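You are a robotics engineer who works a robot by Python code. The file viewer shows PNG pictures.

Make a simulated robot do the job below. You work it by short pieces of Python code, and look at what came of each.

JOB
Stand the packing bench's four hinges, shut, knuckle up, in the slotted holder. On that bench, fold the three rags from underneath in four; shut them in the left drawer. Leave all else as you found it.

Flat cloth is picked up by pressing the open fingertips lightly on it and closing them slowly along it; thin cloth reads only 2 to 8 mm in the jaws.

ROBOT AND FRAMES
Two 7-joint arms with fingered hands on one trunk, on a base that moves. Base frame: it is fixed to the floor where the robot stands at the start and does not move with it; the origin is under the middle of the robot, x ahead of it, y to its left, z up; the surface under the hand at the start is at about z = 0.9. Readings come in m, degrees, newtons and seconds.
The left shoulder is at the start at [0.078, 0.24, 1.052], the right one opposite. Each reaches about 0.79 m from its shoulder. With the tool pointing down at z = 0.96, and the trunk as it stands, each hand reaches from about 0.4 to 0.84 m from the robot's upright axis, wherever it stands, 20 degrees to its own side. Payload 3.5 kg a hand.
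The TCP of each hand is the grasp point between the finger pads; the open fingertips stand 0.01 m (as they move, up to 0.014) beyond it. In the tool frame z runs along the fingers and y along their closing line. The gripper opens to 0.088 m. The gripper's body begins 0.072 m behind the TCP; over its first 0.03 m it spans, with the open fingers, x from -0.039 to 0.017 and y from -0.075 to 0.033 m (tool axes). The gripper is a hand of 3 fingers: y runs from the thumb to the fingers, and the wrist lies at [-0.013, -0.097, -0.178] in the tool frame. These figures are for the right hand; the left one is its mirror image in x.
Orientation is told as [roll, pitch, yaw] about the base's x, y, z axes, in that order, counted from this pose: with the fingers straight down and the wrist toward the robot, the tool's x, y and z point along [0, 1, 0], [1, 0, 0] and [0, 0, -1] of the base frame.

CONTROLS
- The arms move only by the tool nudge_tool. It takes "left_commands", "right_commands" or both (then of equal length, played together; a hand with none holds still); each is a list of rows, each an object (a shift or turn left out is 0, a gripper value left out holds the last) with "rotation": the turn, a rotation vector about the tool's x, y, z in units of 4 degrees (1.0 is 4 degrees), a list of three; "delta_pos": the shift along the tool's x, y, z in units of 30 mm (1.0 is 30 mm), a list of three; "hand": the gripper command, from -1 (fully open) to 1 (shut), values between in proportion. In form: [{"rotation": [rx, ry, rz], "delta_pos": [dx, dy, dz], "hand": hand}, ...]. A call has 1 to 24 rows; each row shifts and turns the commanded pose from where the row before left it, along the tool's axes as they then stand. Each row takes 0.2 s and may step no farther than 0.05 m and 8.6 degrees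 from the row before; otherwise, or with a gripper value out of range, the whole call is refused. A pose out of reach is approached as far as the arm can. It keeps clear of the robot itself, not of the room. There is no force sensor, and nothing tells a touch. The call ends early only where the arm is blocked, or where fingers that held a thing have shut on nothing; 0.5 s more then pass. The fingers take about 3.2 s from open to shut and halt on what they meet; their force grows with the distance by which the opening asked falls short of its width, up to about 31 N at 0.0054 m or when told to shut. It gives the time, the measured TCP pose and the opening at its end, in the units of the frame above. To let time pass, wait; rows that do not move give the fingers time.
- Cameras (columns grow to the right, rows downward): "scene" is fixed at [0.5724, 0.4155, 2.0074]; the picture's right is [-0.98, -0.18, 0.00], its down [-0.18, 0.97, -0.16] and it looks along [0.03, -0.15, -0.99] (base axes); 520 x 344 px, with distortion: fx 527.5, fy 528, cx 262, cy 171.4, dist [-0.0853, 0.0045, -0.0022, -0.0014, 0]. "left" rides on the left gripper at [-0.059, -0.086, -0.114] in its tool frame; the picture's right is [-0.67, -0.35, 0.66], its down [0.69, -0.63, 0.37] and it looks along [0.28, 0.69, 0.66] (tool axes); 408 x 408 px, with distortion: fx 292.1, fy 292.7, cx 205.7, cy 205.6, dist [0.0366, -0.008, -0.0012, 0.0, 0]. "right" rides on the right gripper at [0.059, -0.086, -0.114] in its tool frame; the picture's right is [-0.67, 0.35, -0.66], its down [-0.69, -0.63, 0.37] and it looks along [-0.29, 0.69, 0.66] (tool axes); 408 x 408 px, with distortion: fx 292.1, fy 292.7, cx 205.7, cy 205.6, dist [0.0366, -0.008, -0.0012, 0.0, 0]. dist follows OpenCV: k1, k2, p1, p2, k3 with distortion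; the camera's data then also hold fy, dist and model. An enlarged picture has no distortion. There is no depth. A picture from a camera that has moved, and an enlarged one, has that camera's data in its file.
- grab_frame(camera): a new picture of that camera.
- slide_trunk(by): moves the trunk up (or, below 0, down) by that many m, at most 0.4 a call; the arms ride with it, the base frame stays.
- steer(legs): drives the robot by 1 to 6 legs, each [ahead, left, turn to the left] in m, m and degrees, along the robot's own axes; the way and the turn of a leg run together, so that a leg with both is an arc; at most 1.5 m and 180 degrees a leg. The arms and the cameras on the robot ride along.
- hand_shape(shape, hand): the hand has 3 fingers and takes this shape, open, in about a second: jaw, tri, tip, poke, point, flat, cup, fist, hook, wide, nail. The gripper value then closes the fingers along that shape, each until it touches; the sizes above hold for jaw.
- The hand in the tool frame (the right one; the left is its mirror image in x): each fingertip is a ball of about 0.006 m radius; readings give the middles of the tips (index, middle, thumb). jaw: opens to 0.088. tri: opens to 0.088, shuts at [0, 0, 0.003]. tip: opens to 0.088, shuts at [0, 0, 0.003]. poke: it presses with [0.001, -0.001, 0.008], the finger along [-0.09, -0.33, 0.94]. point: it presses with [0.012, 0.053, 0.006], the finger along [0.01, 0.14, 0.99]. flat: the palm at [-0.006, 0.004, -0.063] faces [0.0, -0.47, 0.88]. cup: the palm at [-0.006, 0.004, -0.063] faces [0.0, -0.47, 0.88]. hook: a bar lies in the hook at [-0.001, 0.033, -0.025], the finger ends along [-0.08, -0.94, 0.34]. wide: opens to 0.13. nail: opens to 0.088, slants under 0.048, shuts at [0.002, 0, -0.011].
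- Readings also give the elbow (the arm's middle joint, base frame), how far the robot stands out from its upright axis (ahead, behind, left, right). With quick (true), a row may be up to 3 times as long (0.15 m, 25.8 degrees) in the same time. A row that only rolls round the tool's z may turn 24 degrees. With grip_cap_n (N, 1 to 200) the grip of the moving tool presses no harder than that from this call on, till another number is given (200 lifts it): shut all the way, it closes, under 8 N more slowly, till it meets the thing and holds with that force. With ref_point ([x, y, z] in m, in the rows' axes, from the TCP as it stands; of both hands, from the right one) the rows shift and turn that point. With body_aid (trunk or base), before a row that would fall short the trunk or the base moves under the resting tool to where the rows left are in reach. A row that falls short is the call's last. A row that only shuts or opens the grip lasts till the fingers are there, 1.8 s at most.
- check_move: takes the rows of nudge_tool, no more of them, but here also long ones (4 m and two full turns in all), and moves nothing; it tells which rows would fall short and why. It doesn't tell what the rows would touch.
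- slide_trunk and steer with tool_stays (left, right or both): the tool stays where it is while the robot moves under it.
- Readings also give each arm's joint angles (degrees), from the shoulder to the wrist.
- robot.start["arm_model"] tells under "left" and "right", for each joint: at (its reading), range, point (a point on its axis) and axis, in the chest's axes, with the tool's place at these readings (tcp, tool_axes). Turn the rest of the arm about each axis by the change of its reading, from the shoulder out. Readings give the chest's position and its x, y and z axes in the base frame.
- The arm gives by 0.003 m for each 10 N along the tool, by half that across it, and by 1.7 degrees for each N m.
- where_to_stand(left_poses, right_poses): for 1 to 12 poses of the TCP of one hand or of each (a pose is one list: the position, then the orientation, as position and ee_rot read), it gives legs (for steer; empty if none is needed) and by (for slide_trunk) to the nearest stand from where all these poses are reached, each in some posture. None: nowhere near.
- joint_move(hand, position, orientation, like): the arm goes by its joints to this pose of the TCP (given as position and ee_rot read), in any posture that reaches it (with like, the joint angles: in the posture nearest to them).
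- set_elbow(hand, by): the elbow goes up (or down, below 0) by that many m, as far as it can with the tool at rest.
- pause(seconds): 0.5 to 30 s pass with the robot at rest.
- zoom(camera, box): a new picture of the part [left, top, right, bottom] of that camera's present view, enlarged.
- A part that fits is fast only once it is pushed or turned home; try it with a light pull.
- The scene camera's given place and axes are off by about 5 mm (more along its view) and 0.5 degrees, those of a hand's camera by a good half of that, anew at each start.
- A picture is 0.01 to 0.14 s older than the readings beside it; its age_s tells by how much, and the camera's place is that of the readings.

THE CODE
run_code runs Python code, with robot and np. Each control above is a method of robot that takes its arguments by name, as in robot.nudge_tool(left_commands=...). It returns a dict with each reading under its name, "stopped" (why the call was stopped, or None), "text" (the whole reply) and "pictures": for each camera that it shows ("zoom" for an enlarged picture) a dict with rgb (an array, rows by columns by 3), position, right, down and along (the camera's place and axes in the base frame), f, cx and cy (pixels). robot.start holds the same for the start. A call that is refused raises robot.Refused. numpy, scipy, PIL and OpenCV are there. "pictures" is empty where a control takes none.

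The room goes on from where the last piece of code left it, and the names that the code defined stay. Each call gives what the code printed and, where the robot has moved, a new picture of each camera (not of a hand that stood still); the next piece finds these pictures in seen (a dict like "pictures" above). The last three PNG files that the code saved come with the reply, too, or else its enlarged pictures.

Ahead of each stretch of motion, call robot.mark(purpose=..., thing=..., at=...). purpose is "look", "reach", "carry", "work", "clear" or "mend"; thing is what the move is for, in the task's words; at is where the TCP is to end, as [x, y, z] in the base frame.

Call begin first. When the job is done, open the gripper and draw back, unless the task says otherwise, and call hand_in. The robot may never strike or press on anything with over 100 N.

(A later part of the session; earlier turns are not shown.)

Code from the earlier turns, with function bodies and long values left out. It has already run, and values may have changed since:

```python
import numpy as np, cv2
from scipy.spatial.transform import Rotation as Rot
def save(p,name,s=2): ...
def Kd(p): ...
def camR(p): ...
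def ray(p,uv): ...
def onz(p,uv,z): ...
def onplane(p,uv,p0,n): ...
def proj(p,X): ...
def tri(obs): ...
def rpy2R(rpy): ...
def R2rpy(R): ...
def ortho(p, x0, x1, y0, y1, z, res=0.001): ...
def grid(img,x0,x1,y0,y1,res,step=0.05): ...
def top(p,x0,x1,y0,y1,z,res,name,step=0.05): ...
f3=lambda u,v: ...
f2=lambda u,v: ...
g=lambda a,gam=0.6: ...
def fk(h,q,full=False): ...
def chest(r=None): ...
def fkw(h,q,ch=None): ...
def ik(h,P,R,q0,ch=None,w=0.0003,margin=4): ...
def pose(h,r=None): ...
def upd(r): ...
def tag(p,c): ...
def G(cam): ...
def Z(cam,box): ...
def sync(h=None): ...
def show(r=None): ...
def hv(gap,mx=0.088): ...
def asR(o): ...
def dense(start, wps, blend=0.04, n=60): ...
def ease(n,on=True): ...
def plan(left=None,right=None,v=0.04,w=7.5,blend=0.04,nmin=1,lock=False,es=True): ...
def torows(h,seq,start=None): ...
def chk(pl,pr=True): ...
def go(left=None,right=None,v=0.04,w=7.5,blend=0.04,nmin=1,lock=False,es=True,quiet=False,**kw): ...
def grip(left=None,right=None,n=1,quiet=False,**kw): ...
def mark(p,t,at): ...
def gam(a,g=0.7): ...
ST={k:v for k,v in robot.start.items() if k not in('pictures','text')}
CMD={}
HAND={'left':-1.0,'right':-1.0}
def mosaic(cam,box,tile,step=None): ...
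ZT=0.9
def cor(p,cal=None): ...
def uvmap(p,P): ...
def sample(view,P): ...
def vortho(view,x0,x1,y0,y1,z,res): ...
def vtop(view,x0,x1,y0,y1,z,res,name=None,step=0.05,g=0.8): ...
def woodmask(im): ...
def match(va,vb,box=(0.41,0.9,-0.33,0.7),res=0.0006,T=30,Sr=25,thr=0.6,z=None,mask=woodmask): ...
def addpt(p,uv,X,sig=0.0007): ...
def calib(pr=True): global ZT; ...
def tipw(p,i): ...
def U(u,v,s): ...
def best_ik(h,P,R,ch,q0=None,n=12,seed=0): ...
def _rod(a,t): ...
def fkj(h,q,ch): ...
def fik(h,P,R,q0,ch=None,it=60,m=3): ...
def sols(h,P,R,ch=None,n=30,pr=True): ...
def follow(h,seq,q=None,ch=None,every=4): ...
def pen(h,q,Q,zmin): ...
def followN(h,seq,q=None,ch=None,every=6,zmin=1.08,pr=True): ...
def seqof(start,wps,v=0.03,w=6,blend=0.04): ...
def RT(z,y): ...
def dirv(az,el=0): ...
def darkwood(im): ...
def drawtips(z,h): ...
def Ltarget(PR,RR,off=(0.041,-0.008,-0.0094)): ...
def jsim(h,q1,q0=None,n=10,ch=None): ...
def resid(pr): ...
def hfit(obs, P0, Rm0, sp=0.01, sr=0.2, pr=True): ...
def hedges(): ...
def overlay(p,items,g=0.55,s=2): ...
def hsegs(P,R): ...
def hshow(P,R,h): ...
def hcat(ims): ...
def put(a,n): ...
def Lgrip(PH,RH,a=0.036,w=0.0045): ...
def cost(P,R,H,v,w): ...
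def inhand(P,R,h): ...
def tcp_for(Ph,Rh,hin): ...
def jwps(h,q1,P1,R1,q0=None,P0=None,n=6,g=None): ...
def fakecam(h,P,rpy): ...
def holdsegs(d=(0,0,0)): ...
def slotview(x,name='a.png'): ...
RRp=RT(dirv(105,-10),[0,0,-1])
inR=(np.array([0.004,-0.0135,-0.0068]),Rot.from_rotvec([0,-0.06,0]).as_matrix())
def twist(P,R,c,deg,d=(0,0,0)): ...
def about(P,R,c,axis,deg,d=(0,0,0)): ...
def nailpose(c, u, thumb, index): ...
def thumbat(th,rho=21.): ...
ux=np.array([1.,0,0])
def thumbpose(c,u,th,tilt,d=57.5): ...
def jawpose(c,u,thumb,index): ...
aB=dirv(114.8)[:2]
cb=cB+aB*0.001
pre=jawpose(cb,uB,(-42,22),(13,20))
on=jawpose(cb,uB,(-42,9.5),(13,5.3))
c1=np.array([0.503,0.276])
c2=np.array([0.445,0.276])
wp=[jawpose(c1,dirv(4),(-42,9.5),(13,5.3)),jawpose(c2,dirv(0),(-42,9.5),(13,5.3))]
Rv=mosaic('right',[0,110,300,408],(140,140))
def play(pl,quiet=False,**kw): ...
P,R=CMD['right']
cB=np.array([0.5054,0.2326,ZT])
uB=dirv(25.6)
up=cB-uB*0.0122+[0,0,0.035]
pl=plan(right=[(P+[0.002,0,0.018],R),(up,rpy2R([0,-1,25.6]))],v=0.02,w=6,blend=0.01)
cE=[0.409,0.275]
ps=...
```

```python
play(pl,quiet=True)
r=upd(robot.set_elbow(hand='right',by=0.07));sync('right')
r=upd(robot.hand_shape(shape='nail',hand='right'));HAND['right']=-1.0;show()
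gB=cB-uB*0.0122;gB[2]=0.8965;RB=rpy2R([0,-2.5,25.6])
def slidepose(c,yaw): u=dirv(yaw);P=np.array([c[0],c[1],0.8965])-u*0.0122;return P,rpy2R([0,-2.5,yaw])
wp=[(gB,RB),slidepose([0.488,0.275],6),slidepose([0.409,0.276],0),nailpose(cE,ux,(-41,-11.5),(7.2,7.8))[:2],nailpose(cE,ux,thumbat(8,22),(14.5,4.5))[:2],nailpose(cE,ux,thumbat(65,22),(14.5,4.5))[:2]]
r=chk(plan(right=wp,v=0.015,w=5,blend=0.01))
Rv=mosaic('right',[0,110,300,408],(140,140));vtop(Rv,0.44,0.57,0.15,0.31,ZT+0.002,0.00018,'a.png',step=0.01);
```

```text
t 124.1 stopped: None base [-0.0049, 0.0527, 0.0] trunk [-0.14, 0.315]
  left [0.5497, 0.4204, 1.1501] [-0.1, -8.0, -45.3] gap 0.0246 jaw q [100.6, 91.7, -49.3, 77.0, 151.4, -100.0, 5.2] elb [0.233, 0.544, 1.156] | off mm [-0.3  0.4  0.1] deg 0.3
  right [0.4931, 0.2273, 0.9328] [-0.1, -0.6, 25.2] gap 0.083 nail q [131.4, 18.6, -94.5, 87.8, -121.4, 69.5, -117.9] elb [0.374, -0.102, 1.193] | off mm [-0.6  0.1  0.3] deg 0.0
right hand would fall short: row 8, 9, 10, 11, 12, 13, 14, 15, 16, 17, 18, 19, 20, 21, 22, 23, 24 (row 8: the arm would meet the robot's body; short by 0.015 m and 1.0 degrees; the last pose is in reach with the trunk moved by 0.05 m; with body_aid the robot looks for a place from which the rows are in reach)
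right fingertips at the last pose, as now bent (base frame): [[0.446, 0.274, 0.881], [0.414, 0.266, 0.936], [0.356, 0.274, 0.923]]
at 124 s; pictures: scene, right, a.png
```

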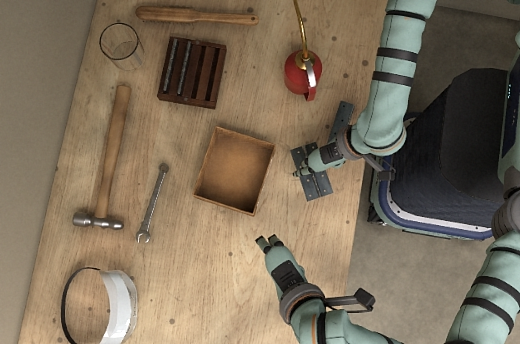

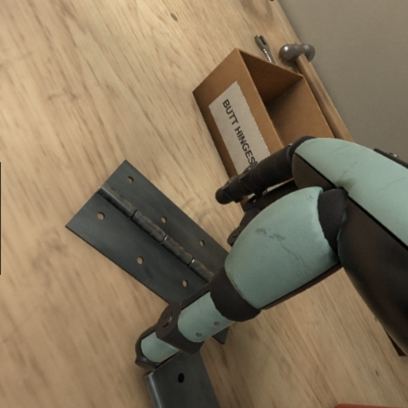

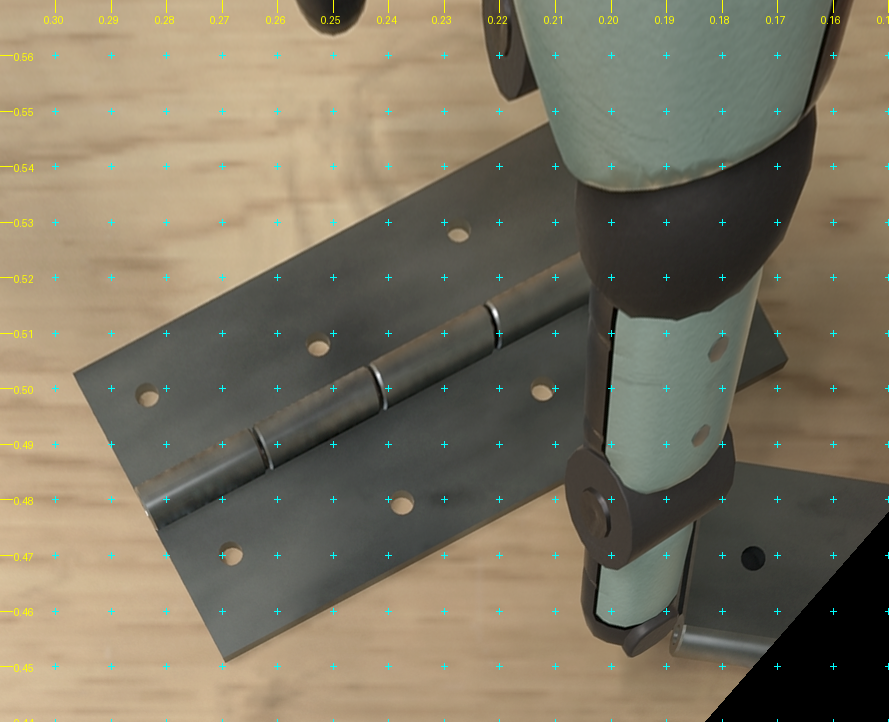

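```python
mark('reach','second open hinge',ST['right_position'])
r=upd(robot.steer(legs=[[0.0,0.12,0]],tool_stays='right'));sync();show()
cB=np.array([0.5041,0.2324,ZT]);uB=dirv(27.8);gB=cB-uB*0.0122;gB[2]=0.8965;RB=rpy2R([0,-2.5,27.8])
wp=[(gB,RB),slidepose([0.488,0.275],6),slidepose([0.409,0.276],0),nailpose(cE,ux,(-41,-11.5),(7.2,7.8))[:2],nailpose(cE,ux,thumbat(8,22),(14.5,4.5))[:2],nailpose(cE,ux,thumbat(65,22),(14.5,4.5))[:2]]
r=chk(plan(right=wp,v=0.015,w=5,blend=0.01))
if 'short' not in r['text']:
    mark('reach','second open hinge',gB)
    go(right=[(gB+[0,0,0.02],RB,hv(0.045)),(gB,RB)],v=0.01,quiet=True);print(ST['right_fingertips'])
    grip(right=1.0,grip_cap_n=5); print(ST['right_fingertips'])
    z=Z('right',[110,160,290,340]);save(gam(z['rgb'],0.55),'a.png',2)
```

```text
t 127.3 stopped: None base [-0.0007, 0.1739, 0.0] trunk [-0.141, 0.313]
  left [0.5496, 0.542, 1.1502] [-0.1, -7.9, -45.3] gap 0.0246 jaw q [100.6, 91.8, -49.3, 77.0, 151.4, -100.0, 5.1] elb [0.233, 0.666, 1.156] | off mm [0. 0. 0.] deg 0.0
  right [0.4932, 0.2285, 0.9331] [0.0, -0.6, 25.2] gap 0.083 nail q [129.9, 40.6, -97.9, 111.2, -126.4, 66.5, -114.1] elb [0.374, -0.095, 1.211] | off mm [0. 0. 0.] deg 0.0
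every row is in reach
right fingertips at the last pose, as now bent (base frame): [[0.447, 0.275, 0.88], [0.416, 0.267, 0.939], [0.356, 0.275, 0.923]]
[[-0.0003, 0.028, -0.011], [-0.0084, -0.0038, -0.0391], [0.0002, -0.0283, -0.0113]]
t 131.2 stopped: None base [-0.0007, 0.1737, 0.0] trunk [-0.141, 0.313]
  left [0.5493, 0.5423, 1.1502] [-0.1, -8.0, -45.2] gap 0.0246 jaw q [100.5, 91.7, -49.3, 76.9, 151.4, -100.0, 5.0] elb [0.233, 0.666, 1.156] | off mm [-0.3  0.3  0. ] deg 0.1
  right [0.4928, 0.2267, 0.8973] [-0.1, -2.5, 27.8] gap 0.0271 nail q [125.7, 39.8, -100.1, 113.3, -135.3, 63.8, -109.1] elb [0.384, -0.096, 1.19] | off mm [-0.5 -0.   0.8] deg 0.1
[[0.0005, 0.0182, -0.011], [-0.0081, -0.0031, -0.0438], [0.0011, -0.0218, -0.0111]]
at 131 s; pictures: scene, right, left, a.png
```

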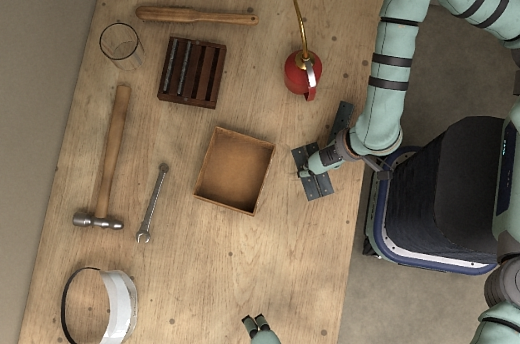

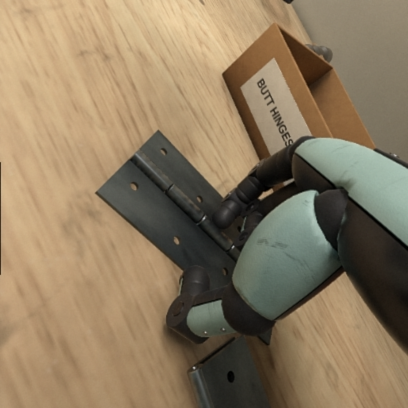

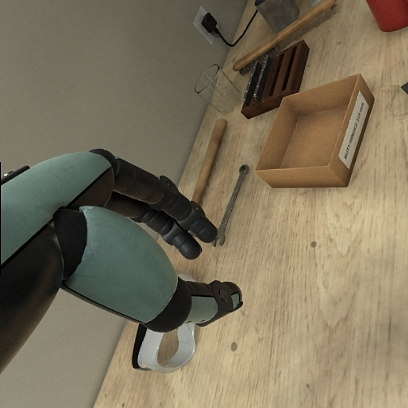

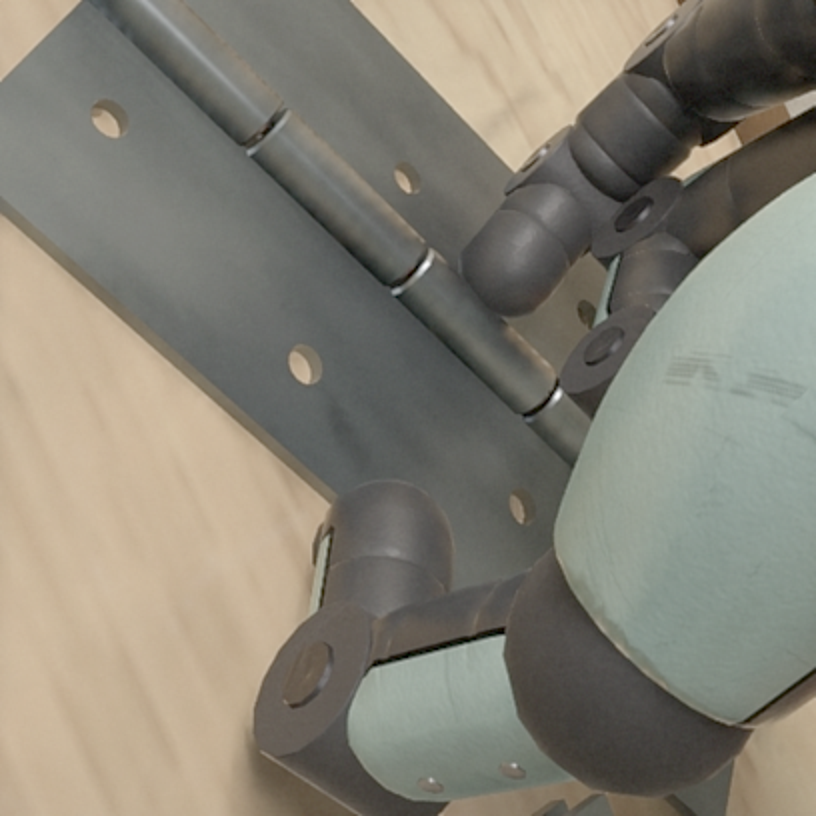

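```python
def slidepose(c,yaw): u=dirv(yaw);P=np.array([c[0],c[1],0.8967])-u*0.0112;return P,rpy2R([0,-2.5,yaw])
wp=[slidepose([0.501,0.262],21),slidepose([0.475,0.280],5),slidepose([0.44,0.279],0),slidepose([0.4095,0.279],0)]
pl=plan(right=wp,v=0.012,w=4,blend=0.012);r=chk(pl)
if 'short' not in r['text']:
    mark('carry','second open hinge',wp[-1][0]);play(pl);print(ST['right_fingertips'])
    Rv=mosaic('right',[0,110,300,408],(140,140));vtop(Rv,0.36,0.46,0.21,0.35,ZT+0.002,0.00015,'a.png',step=0.01)
    for i in (0,2): print((tipw(Rv[0],i)-[0,0,ZT]).round(4))
```

```text
every row is in reach
right fingertips at the last pose, as now bent (base frame): [[0.415, 0.28, 0.908], [0.392, 0.271, 0.94], [0.375, 0.28, 0.906]]
t 134.4 stopped: None base [-0.0007, 0.1737, 0.0] trunk [-0.141, 0.313]
  left [0.5497, 0.5425, 1.15] [-0.1, -7.9, -45.2] gap 0.0246 jaw q [100.6, 91.7, -49.3, 76.9, 151.3, -100.1, 5.2] elb [0.233, 0.666, 1.156] | off mm [ 0.1  0.5 -0.2] deg 0.1
  right [0.3981, 0.2795, 0.8974] [0.0, -2.9, -0.1] gap 0.0269 nail q [136.8, 18.4, -96.8, 113.3, -133.3, 93.6, -80.3] elb [0.359, 0.027, 1.218] | off mm [-0.2  0.5  0.7] deg 0.4
[[0.0008, 0.0193, -0.0118], [-0.0083, -0.0027, -0.0475], [0.0011, -0.0212, -0.0104]]
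[0.4168 0.2803 0.0095]
[0.3764 0.2806 0.0061]
at 134 s; pictures: scene, right, a.png
```

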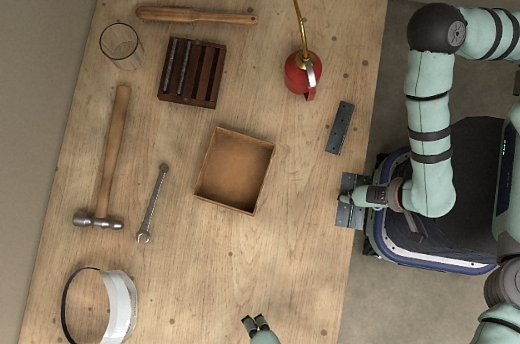

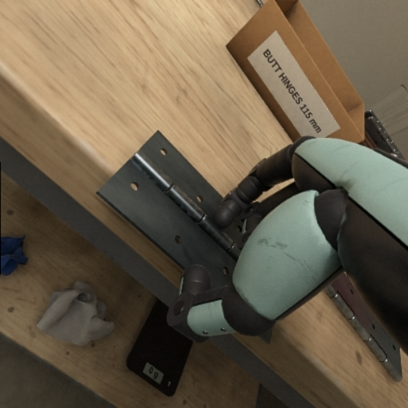

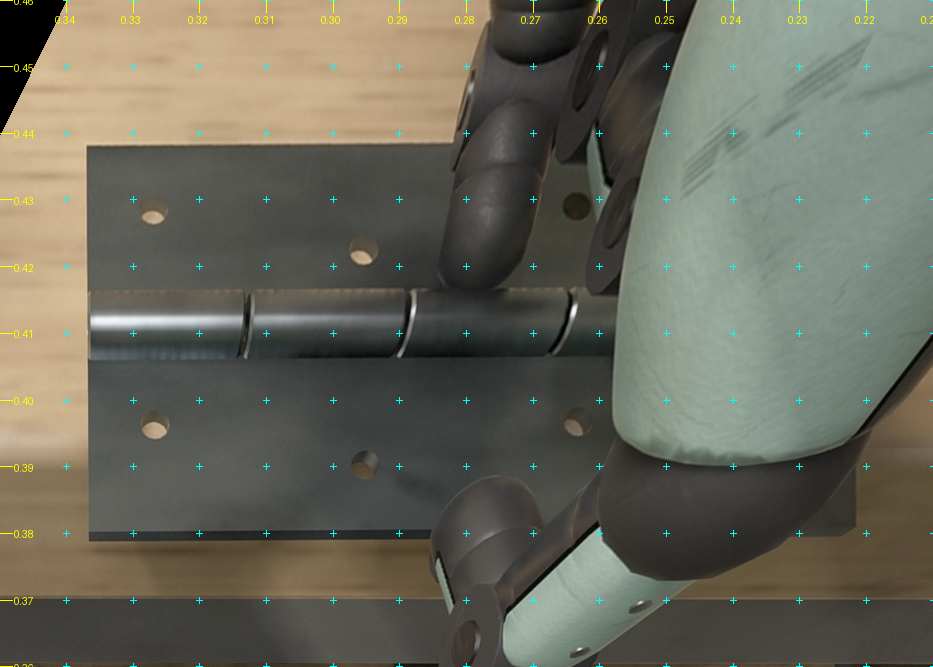

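```python
shelfR=[Z('right',[0,200,140,340]),Z('right',[20,260,168,408]),Z('right',[100,280,228,408])]
cF=np.array([0.4095,0.279]);uF=dirv(0.3)
wp=[nailpose(cF,uF,(-42,7),(8.5,8.8)),nailpose(cF,uF,(-40,-10.5),(9,10.3)),nailpose(cF,uF,(-24,-9.5),(14.5,10.3)),nailpose(cF,uF,thumbat(0,22.5),(14.5,4.8))]+[nailpose(cF,uF,thumbat(t,r_),(14.5,4.5)) for t,r_ in((20,22),(35,22),(50,22),(65,21.5))]
wp.append((wp[-1][0]+wp[-1][1][:,1]*0.0045,wp[-1][1],hv(0.011)))
pl=plan(right=wp,v=0.006,w=5,blend=0.001);print(len(pl['right']));r=chk(pl)
if 'short' not in r['text']:
    mark('work','second open hinge',wp[-1][0]);play(pl,grip_cap_n=10);print(ST['right_fingertips'])
    z=Z('right',[70,110,300,340]);save(gam(z['rgb'],0.55),'a.png',2.3);zS=Z('scene',[305,165,392,235]);save(gam(zS['rgb']),'b.png',2)
    for i in (0,2): print((tipw(z,i)-[0,0,ZT]).round(4))
```

```text
25
right hand would fall short: row 11, 12 (row 11: the arm would meet the robot's body; short by 0.004 m and 3.0 degrees; another posture of the arm reaches the last pose; with body_aid the robot looks for a place from which the rows are in reach)
right fingertips at the last pose, as now bent (base frame): [[0.429, 0.28, 0.902], [0.424, 0.271, 0.944], [0.393, 0.28, 0.918]]
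at 134 s; pictures: scene, 433_zoom.png, 434_zoom.png, 435_zoom.png
```

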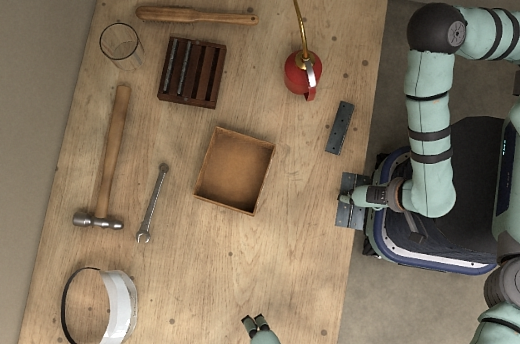

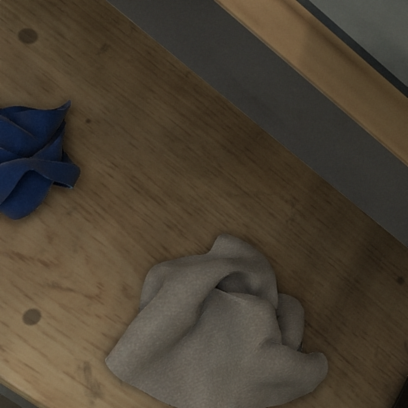

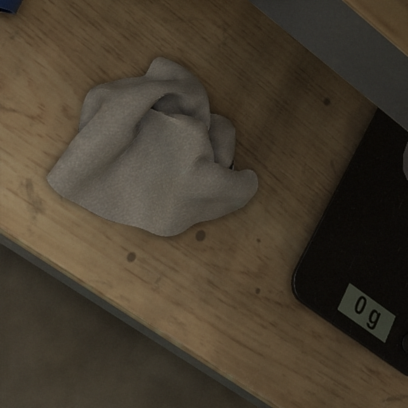

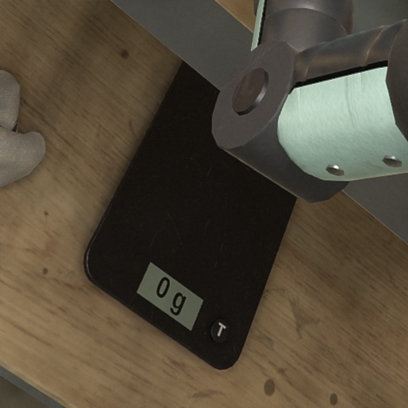

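```python
wp=[nailpose(cF,uF,(-42,7),(8.5,8.8)),nailpose(cF,uF,(-40,-8.5),(9.5,10.0)),nailpose(cF,uF,(-25.5,-7.8),(17.5,9.9)),nailpose(cF,uF,thumbat(0,23),(15.5,5.5))]+[nailpose(cF,uF,thumbat(t,r_),(15,4.5)) for t,r_ in((20,22.5),(35,22),(50,22),(65,21.5))]
wp.append((wp[-1][0]+wp[-1][1][:,1]*0.0045,wp[-1][1],hv(0.011)))
pl=plan(right=wp,v=0.006,w=5,blend=0.001);print(len(pl['right']));r=chk(pl)
if 'short' not in r['text']:
    mark('work','second open hinge',wp[-1][0]);play(pl,grip_cap_n=10);print(ST['right_fingertips'])
    z=Z('right',[70,110,300,340]);save(gam(z['rgb'],0.55),'a.png',2.3);zS=Z('scene',[305,165,392,235]);save(gam(zS['rgb']),'b.png',2)
    for i in (0,2): print((tipw(z,i)-[0,0,ZT]).round(4))
```

```text
24
every row is in reach
right fingertips at the last pose, as now bent (base frame): [[0.429, 0.28, 0.902], [0.424, 0.271, 0.944], [0.393, 0.28, 0.918]]
t 140.0 stopped: None base [-0.0007, 0.1737, 0.0] trunk [-0.141, 0.313]
  left [0.5488, 0.5423, 1.1503] [-0.1, -8.0, -45.2] gap 0.0246 jaw q [100.8, 91.6, -49.3, 76.6, 151.4, -100.4, 5.2] elb [0.234, 0.665, 1.154] | off mm [-0.8  0.3  0.1] deg 0.1
  right [0.4078, 0.2792, 0.9037] [0.1, 22.9, 0.4] gap 0.011 nail q [121.7, 23.9, -83.9, 98.3, -117.7, 96.9, -109.4] elb [0.396, -0.019, 1.155] | off mm [-0.8  0.7  3.3] deg 0.9
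[[0.0029, 0.0077, -0.0144], [-0.0075, -0.0024, -0.0457], [0.0024, -0.0136, -0.0104]]
[0.4205 0.2822 0.0133]
[0.3993 0.2815 0.0179]
at 140 s; pictures: scene, right, a.png, b.png
```

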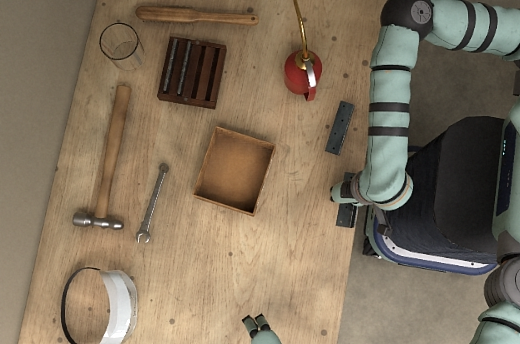

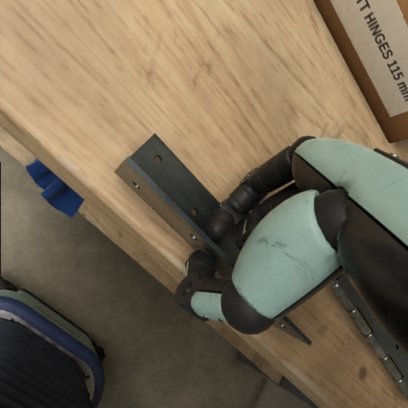

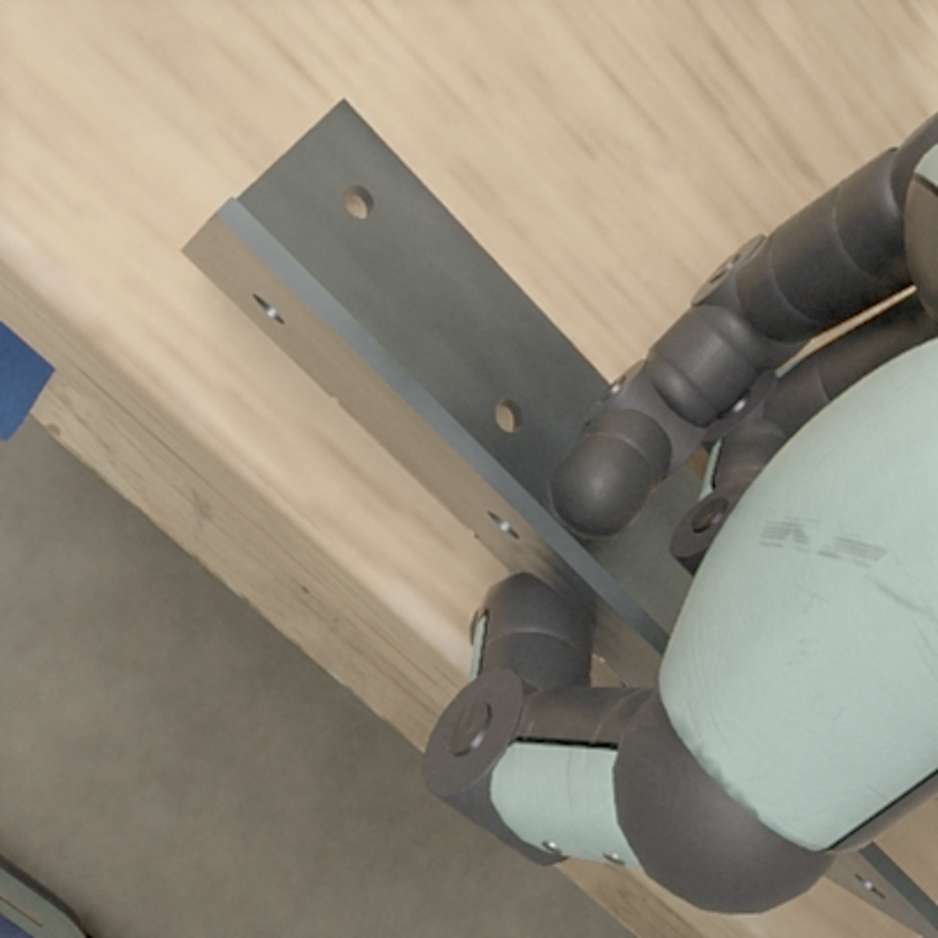

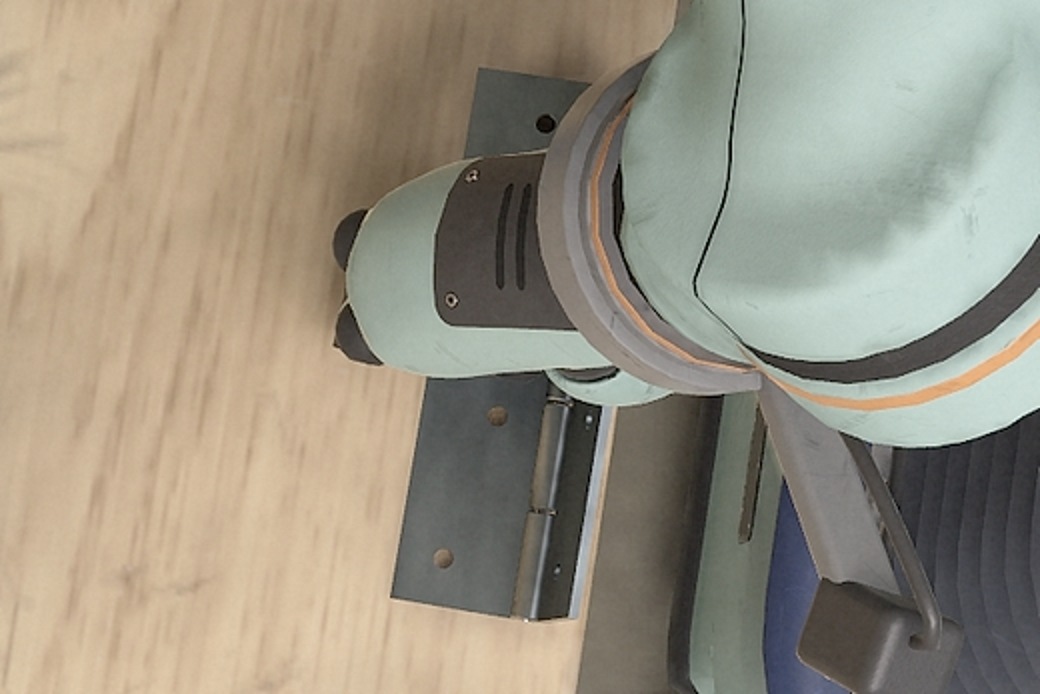

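```python
P,R=CMD['right'];mark('work','second open hinge',[0.423,0.279,0.93])
go(right=[(P+[0.002,0,0.005],rpy2R([0,20,0.3]),hv(0.026)),(P+[0.006,0,0.036],rpy2R([0,20,0.3]),hv(0.04))],v=0.012,blend=0.002,quiet=True)
r=upd(robot.hand_shape(shape='jaw',hand='right'));HAND['right']=-1.0
z=Z('right',[70,110,300,380]);zS=Z('scene',[305,165,392,235])
Rv=mosaic('right',[0,110,300,408],(140,140));vtop(Rv,0.37,0.47,0.21,0.35,ZT+0.002,0.00015,'a.png',step=0.01);save(gam(zS['rgb']),'b.png',1.5)
```

```text
at 143 s; pictures: scene, right, a.png, b.png
```

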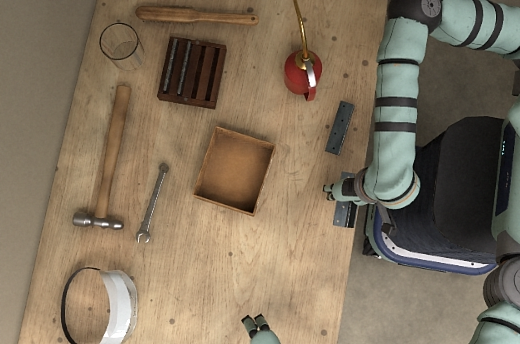

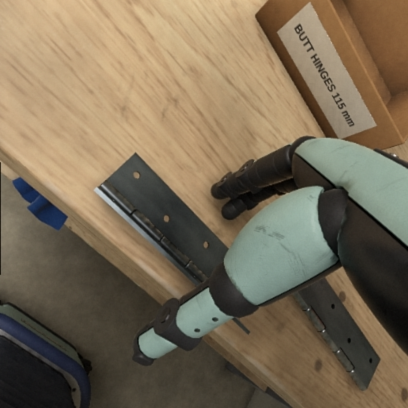

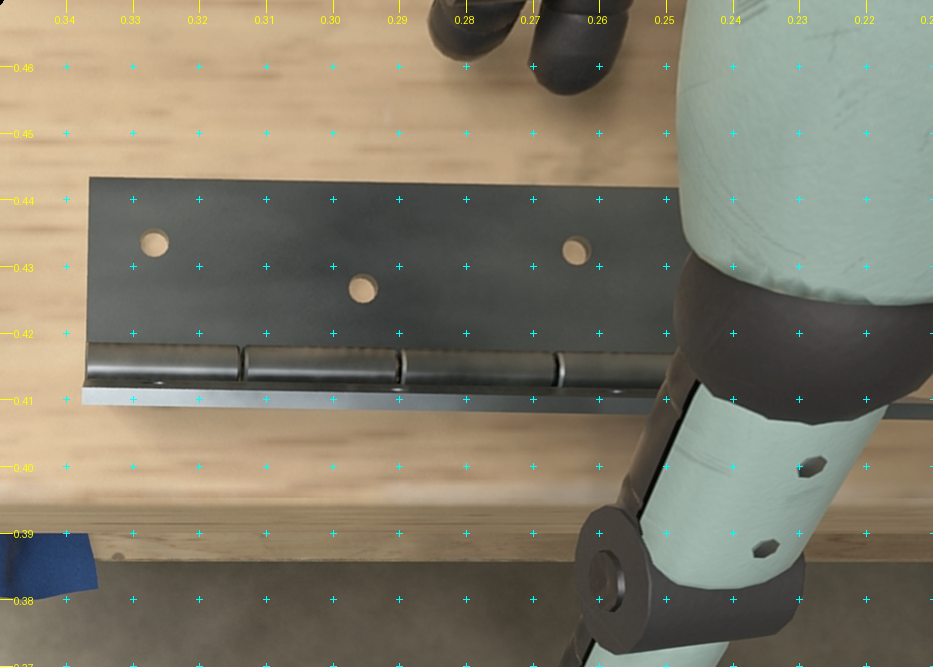

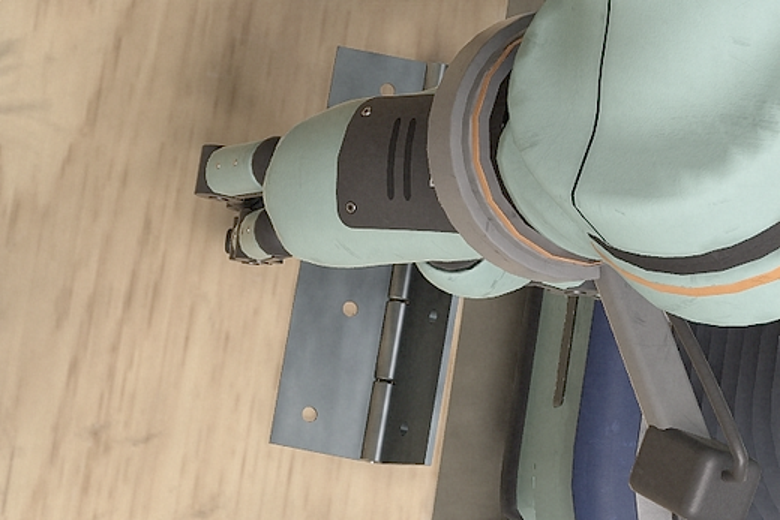

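```python
cF=np.array([0.4135,0.281]);uF=dirv(-1.0)
wp=[jawpose(cF,uF,(-27,32),(41,13)),jawpose(cF,uF,(-19,25.5),(36,4.8))]
wp2=[jawpose(cF,uF,(-10,26),(34.5,3.8)),jawpose(cF,uF,(-1,24.5),(34,3.8)),jawpose(cF,uF,(5,21),(34,3.8)),jawpose(cF,uF,(10.5,17),(34,3.8))]
r=chk(plan(right=wp+wp2,v=0.008,w=4.5,blend=0.002))
if 'short' not in r['text']:
    mark('work','second open hinge',wp2[-1][0])
    go(right=wp,v=0.008,w=4.5,blend=0.002,quiet=True);go(right=wp2,v=0.003,w=3,blend=0.001,nmin=9,grip_cap_n=10)
    z=Z('right',[70,110,300,380]);save(gam(z['rgb'],0.55),'a.png',2);zS=Z('scene',[305,165,392,235]);save(gam(zS['rgb']),'b.png',1.5)
    for i in (0,1,2): print((tipw(z,i)-[0,0,ZT]).round(4))
```

```text
every row is in reach
right fingertips at the last pose, as now bent (base frame): [[0.478, 0.285, 0.888], [0.475, 0.271, 0.888], [0.392, 0.283, 0.937]]
t 147.6 stopped: None base [-0.0007, 0.1737, 0.0] trunk [-0.141, 0.313]
  left [0.5495, 0.5424, 1.1501] [-0.1, -8.0, -45.2] gap 0.0246 jaw q [100.9, 91.7, -49.2, 76.9, 151.5, -100.3, 5.4] elb [0.233, 0.666, 1.155] | off mm [-0.1  0.4 -0.1] deg 0.1
  right [0.4381, 0.281, 0.9145] [0.0, 29.1, -1.1] gap 0.0154 jaw q [121.3, 23.4, -83.9, 87.4, -110.7, 97.9, -119.9] elb [0.396, -0.017, 1.152] | off mm [0.4 0.4 0.9] deg 0.2
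[0.4445 0.286  0.0062]
[0.4477 0.2715 0.006 ]
[0.4254 0.2809 0.0188]
at 148 s; pictures: scene, right, a.png, b.png
```

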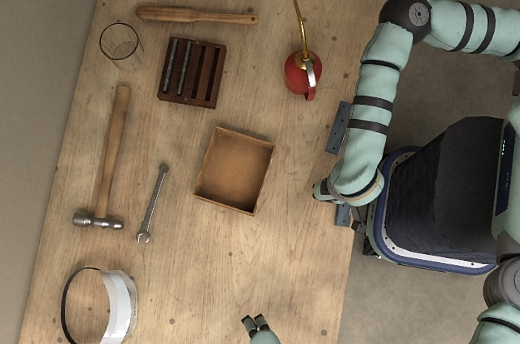

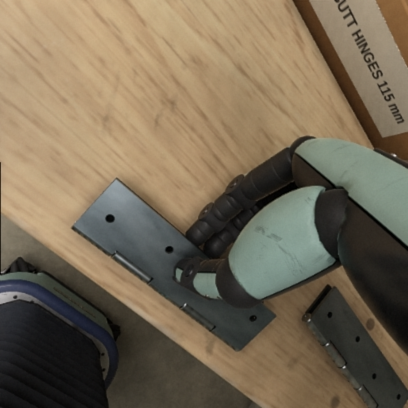

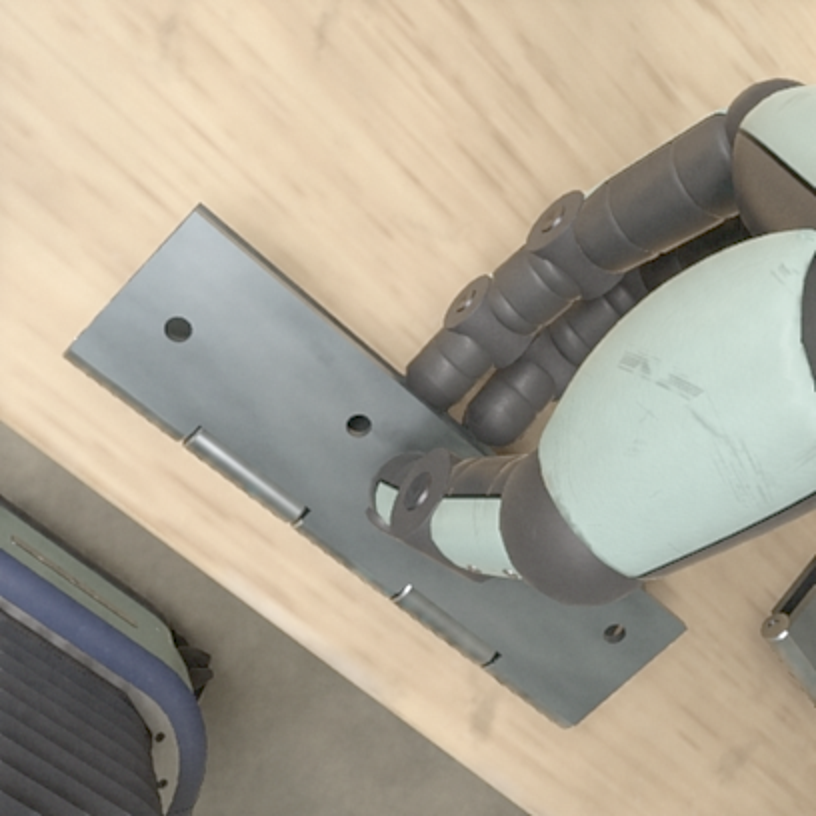

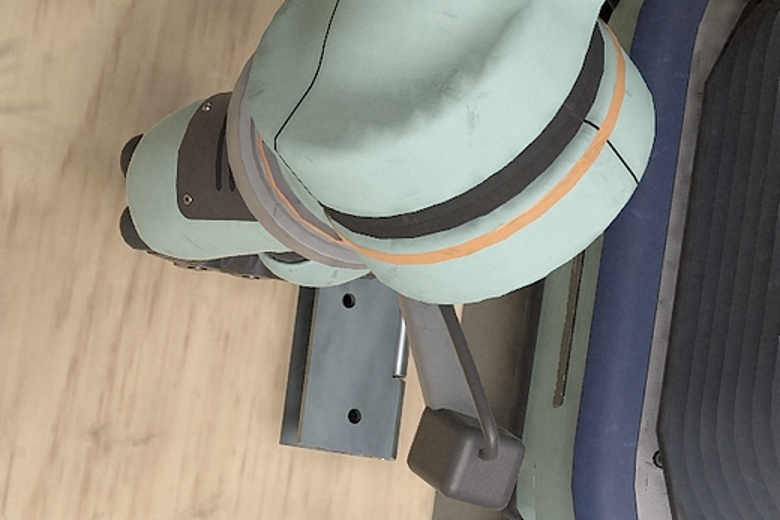

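```python
wp=[jawpose(cF,uF,(12,18),(42,8.5)),jawpose(cF,uF,(17,14),(51,9)),jawpose(cF,uF,(19,9.8),(55,10))]
mark('work','second open hinge',wp[-1][0]);go(right=wp,v=0.004,w=4,blend=0.001,nmin=7)
for i in (0,1,2): print((tipw(G('right'),i)-[0,0,ZT]).round(4))
mark('reach','third hinge, now shut',[0.436,0.279,0.93])
go(right=[(CMD['right'][0]+[-0.002,0,0.01],),([0.436,0.279,0.932],[0,0,0])],v=0.012,quiet=True)
r=upd(robot.hand_shape(shape='nail',hand='right'));HAND['right']=-1.0
Rv=mosaic('right',[0,110,300,408],(140,140));vtop(Rv,0.39,0.48,0.20,0.35,ZT+0.007,0.00015,'a.png',step=0.01)
zA=Z('right',[270,270,408,408]);save(gam(zA['rgb'],0.6),'b.png',2)
```

```text
t 150.2 stopped: None base [-0.0007, 0.1737, 0.0] trunk [-0.141, 0.313]
  left [0.5484, 0.5421, 1.1505] [-0.1, -8.0, -45.3] gap 0.0246 jaw q [100.4, 91.5, -49.3, 76.8, 151.2, -99.9, 5.0] elb [0.233, 0.665, 1.156] | off mm [-1.2  0.1  0.3] deg 0.1
  right [0.4485, 0.2812, 0.918] [0.0, -0.1, -0.6] gap 0.0228 jaw q [128.8, 22.5, -90.9, 103.8, -135.6, 97.4, -96.9] elb [0.381, -0.003, 1.189] | off mm [-2.4  0.9  4.3] deg 0.5
[0.4654 0.2853 0.0148]
[0.4658 0.272  0.0147]
[0.4274 0.2817 0.0148]
at 154 s; pictures: scene, right, a.png, b.png
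```

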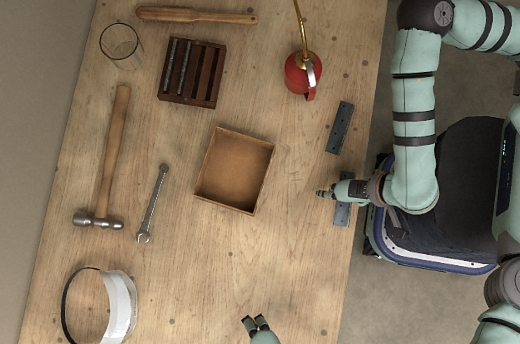

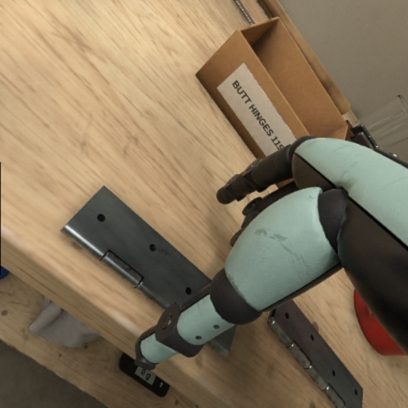

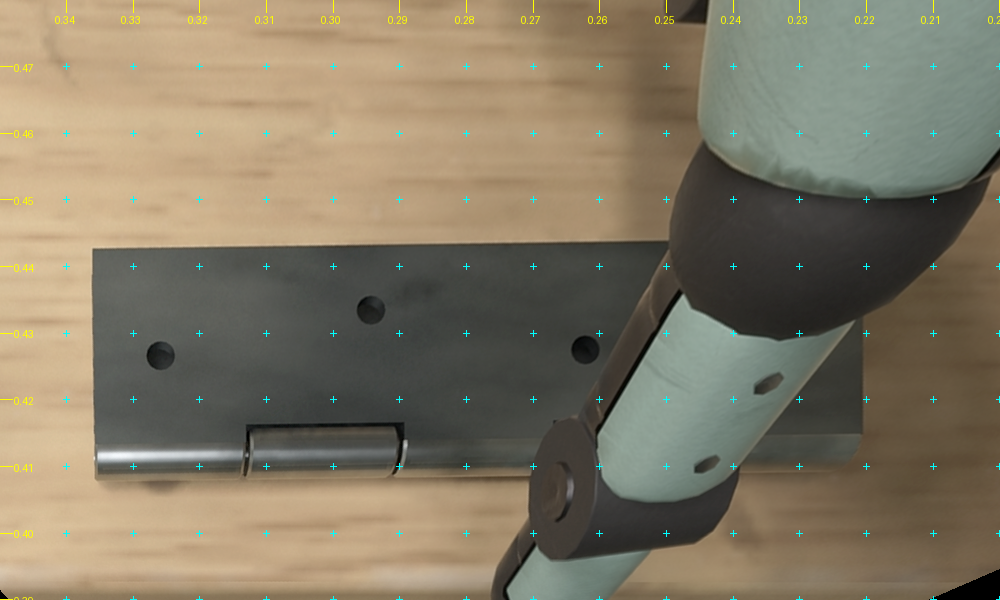

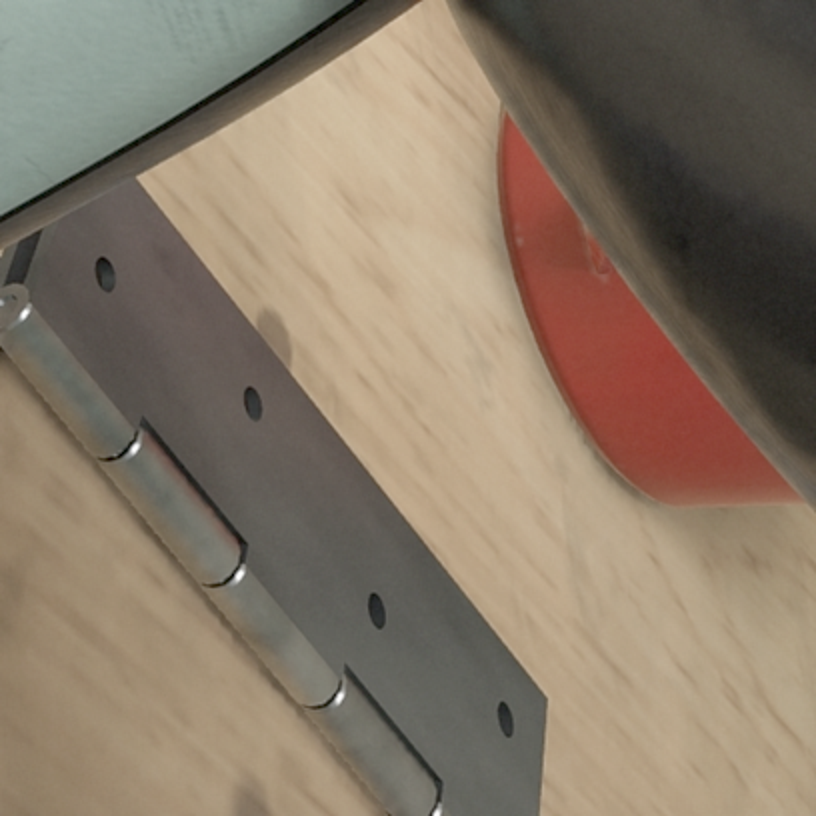

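```python
sync('right');gS=np.array([0.4295,0.2745,0.8957]);mark('reach','third hinge, now shut',gS)
go(right=[(gS+[0,0,0.02],[0,0,0.7],hv(0.045)),(gS,)],v=0.01,quiet=True);print(ST['right_fingertips'])
grip(right=1.0,grip_cap_n=5); print(ST['right_fingertips'])
if ST['right_finger_gap']>0.022:
    mark('carry','third hinge, now shut',gS+[0.006,0,0.03])
    go(right=[(gS+[0.006,0,0.03],)],v=0.008,es=False,grip_cap_n=10); print(ST['right_fingertips'])
z=Z('right',[50,100,310,360]);save(gam(z['rgb'],0.6),'a.png',2)
```

```text
[[-0.0004, 0.0274, -0.0119], [-0.0071, -0.0025, -0.0404], [0.0006, -0.0277, -0.0109]]
t 157.8 stopped: None base [-0.0007, 0.1737, 0.0] trunk [-0.141, 0.313]
  left [0.5492, 0.5424, 1.1503] [-0.1, -8.0, -45.2] gap 0.0246 jaw q [100.5, 91.7, -49.3, 77.0, 151.3, -100.0, 5.1] elb [0.233, 0.666, 1.156] | off mm [-0.4  0.4  0.1] deg 0.1
  right [0.4285, 0.2751, 0.8959] [0.2, 0.1, 0.8] gap 0.0276 nail q [127.8, 22.2, -92.3, 109.2, -138.1, 97.0, -91.8] elb [0.384, -0.003, 1.183] | off mm [-1.   0.6  0.2] deg 0.2
[[0.0008, 0.0178, -0.0116], [-0.0065, -0.0032, -0.0446], [0.0012, -0.0218, -0.0106]]
t 159.0 stopped: None base [-0.0007, 0.1737, 0.0] trunk [-0.141, 0.313]
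  left [0.5497, 0.5424, 1.15] [-0.1, -7.9, -45.2] gap 0.0246 jaw q [100.5, 91.7, -49.3, 77.0, 151.3, -100.0, 5.1] elb [0.233, 0.666, 1.156] | off mm [ 0.1  0.4 -0.2] deg 0.1
  right [0.4353, 0.275, 0.9251] [0.2, 0.1, 0.8] gap 0.0262 nail q [130.4, 24.3, -90.4, 108.0, -134.5, 97.3, -95.5] elb [0.378, -0.01, 1.2] | off mm [-0.2  0.5 -0.6] deg 0.2
[[0.0008, 0.0178, -0.0116], [-0.0079, -0.0024, -0.0486], [0.0012, -0.0208, -0.0108]]
at 159 s; pictures: scene, right, a.png
```

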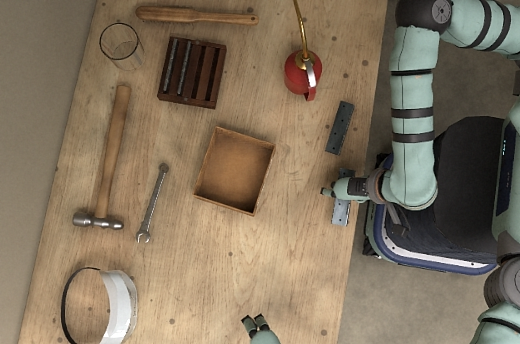

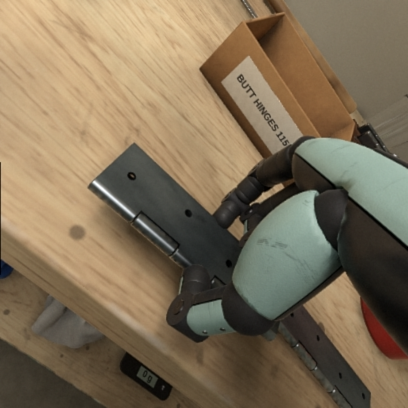

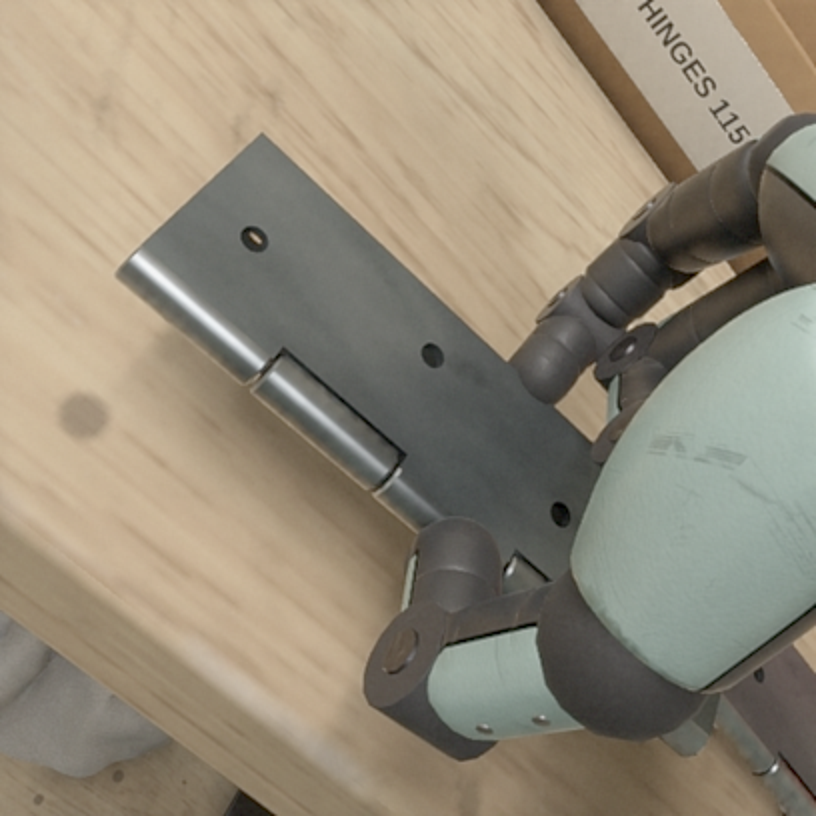

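```python
sync();PRp=np.array([0.435,0.213,1.185])
PH,RH=PRp+RRp@inR[0],RRp@inR[1];PLg,RLg=Lgrip(PH,RH,a=0.030);PLp=PLg-RLg[:,2]*0.045
wRb=[([0.445,0.26,1.0],[0,3,-10]),([0.44,0.17,1.12],[0,40,-55]),(PRp-RRp[:,2]*0.045,RRp),(PRp,RRp)]
wLb=[([0.53,0.44,1.21],[0,-8,-55]),(PLp+[0.01,0.08,0.01],RLg),(PLp,RLg)]
pl=plan(left=wLb,right=wRb,v=0.035,w=6.5,blend=0.05);print(len(pl['left']));r=chk(pl)
if 'short' not in r['text']:
    mark('carry','third hinge',PRp); play(pl,quiet=True)
    mark('carry','third hinge',PRp+[0.08,-0.14,0])
    r=upd(robot.steer(legs=[[0.08,-0.14,0]]));sync();show()
    zL=Z('left',[195,125,408,338]);zR2=Z('right',[80,120,290,330]);PR,RR=pose('right');PH,RH=PR+RR@inR[0],RR@inR[1]
    put(hcat([overlay(zL,[(hsegs(PH,RH),(255,0,0))],s=2),overlay(zR2,[(hsegs(PH,RH),(255,0,0))],s=2)]),'a.png')
```

```text
21
every row is in reach
left fingertips at the last pose, as now bent (base frame): [[0.467, 0.206, 1.239], [0.481, 0.21, 1.238], [0.46, 0.243, 1.232]]
right fingertips at the last pose, as now bent (base frame): [[0.439, 0.2, 1.169], [0.44, 0.165, 1.196], [0.438, 0.206, 1.208]]
t 166.1 stopped: None base [0.0782, 0.0297, 0.1] trunk [-0.141, 0.313]
  left [0.5479, 0.0843, 1.2377] [-0.8, -9.8, -71.4] gap 0.0246 jaw q [123.8, 61.2, -49.9, 87.0, 150.4, -96.8, 27.8] elb [0.414, 0.405, 1.214] | off mm [0. 0. 0.] deg 0.0
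  right [0.5165, 0.0715, 1.1842] [0.2, 79.8, -74.5] gap 0.026 nail q [113.5, 52.2, -48.7, 93.9, -79.4, 97.0, -55.4] elb [0.453, -0.313, 1.166] | off mm [0. 0. 0.] deg 0.0
at 166 s; pictures: scene, right, left, a.png
```

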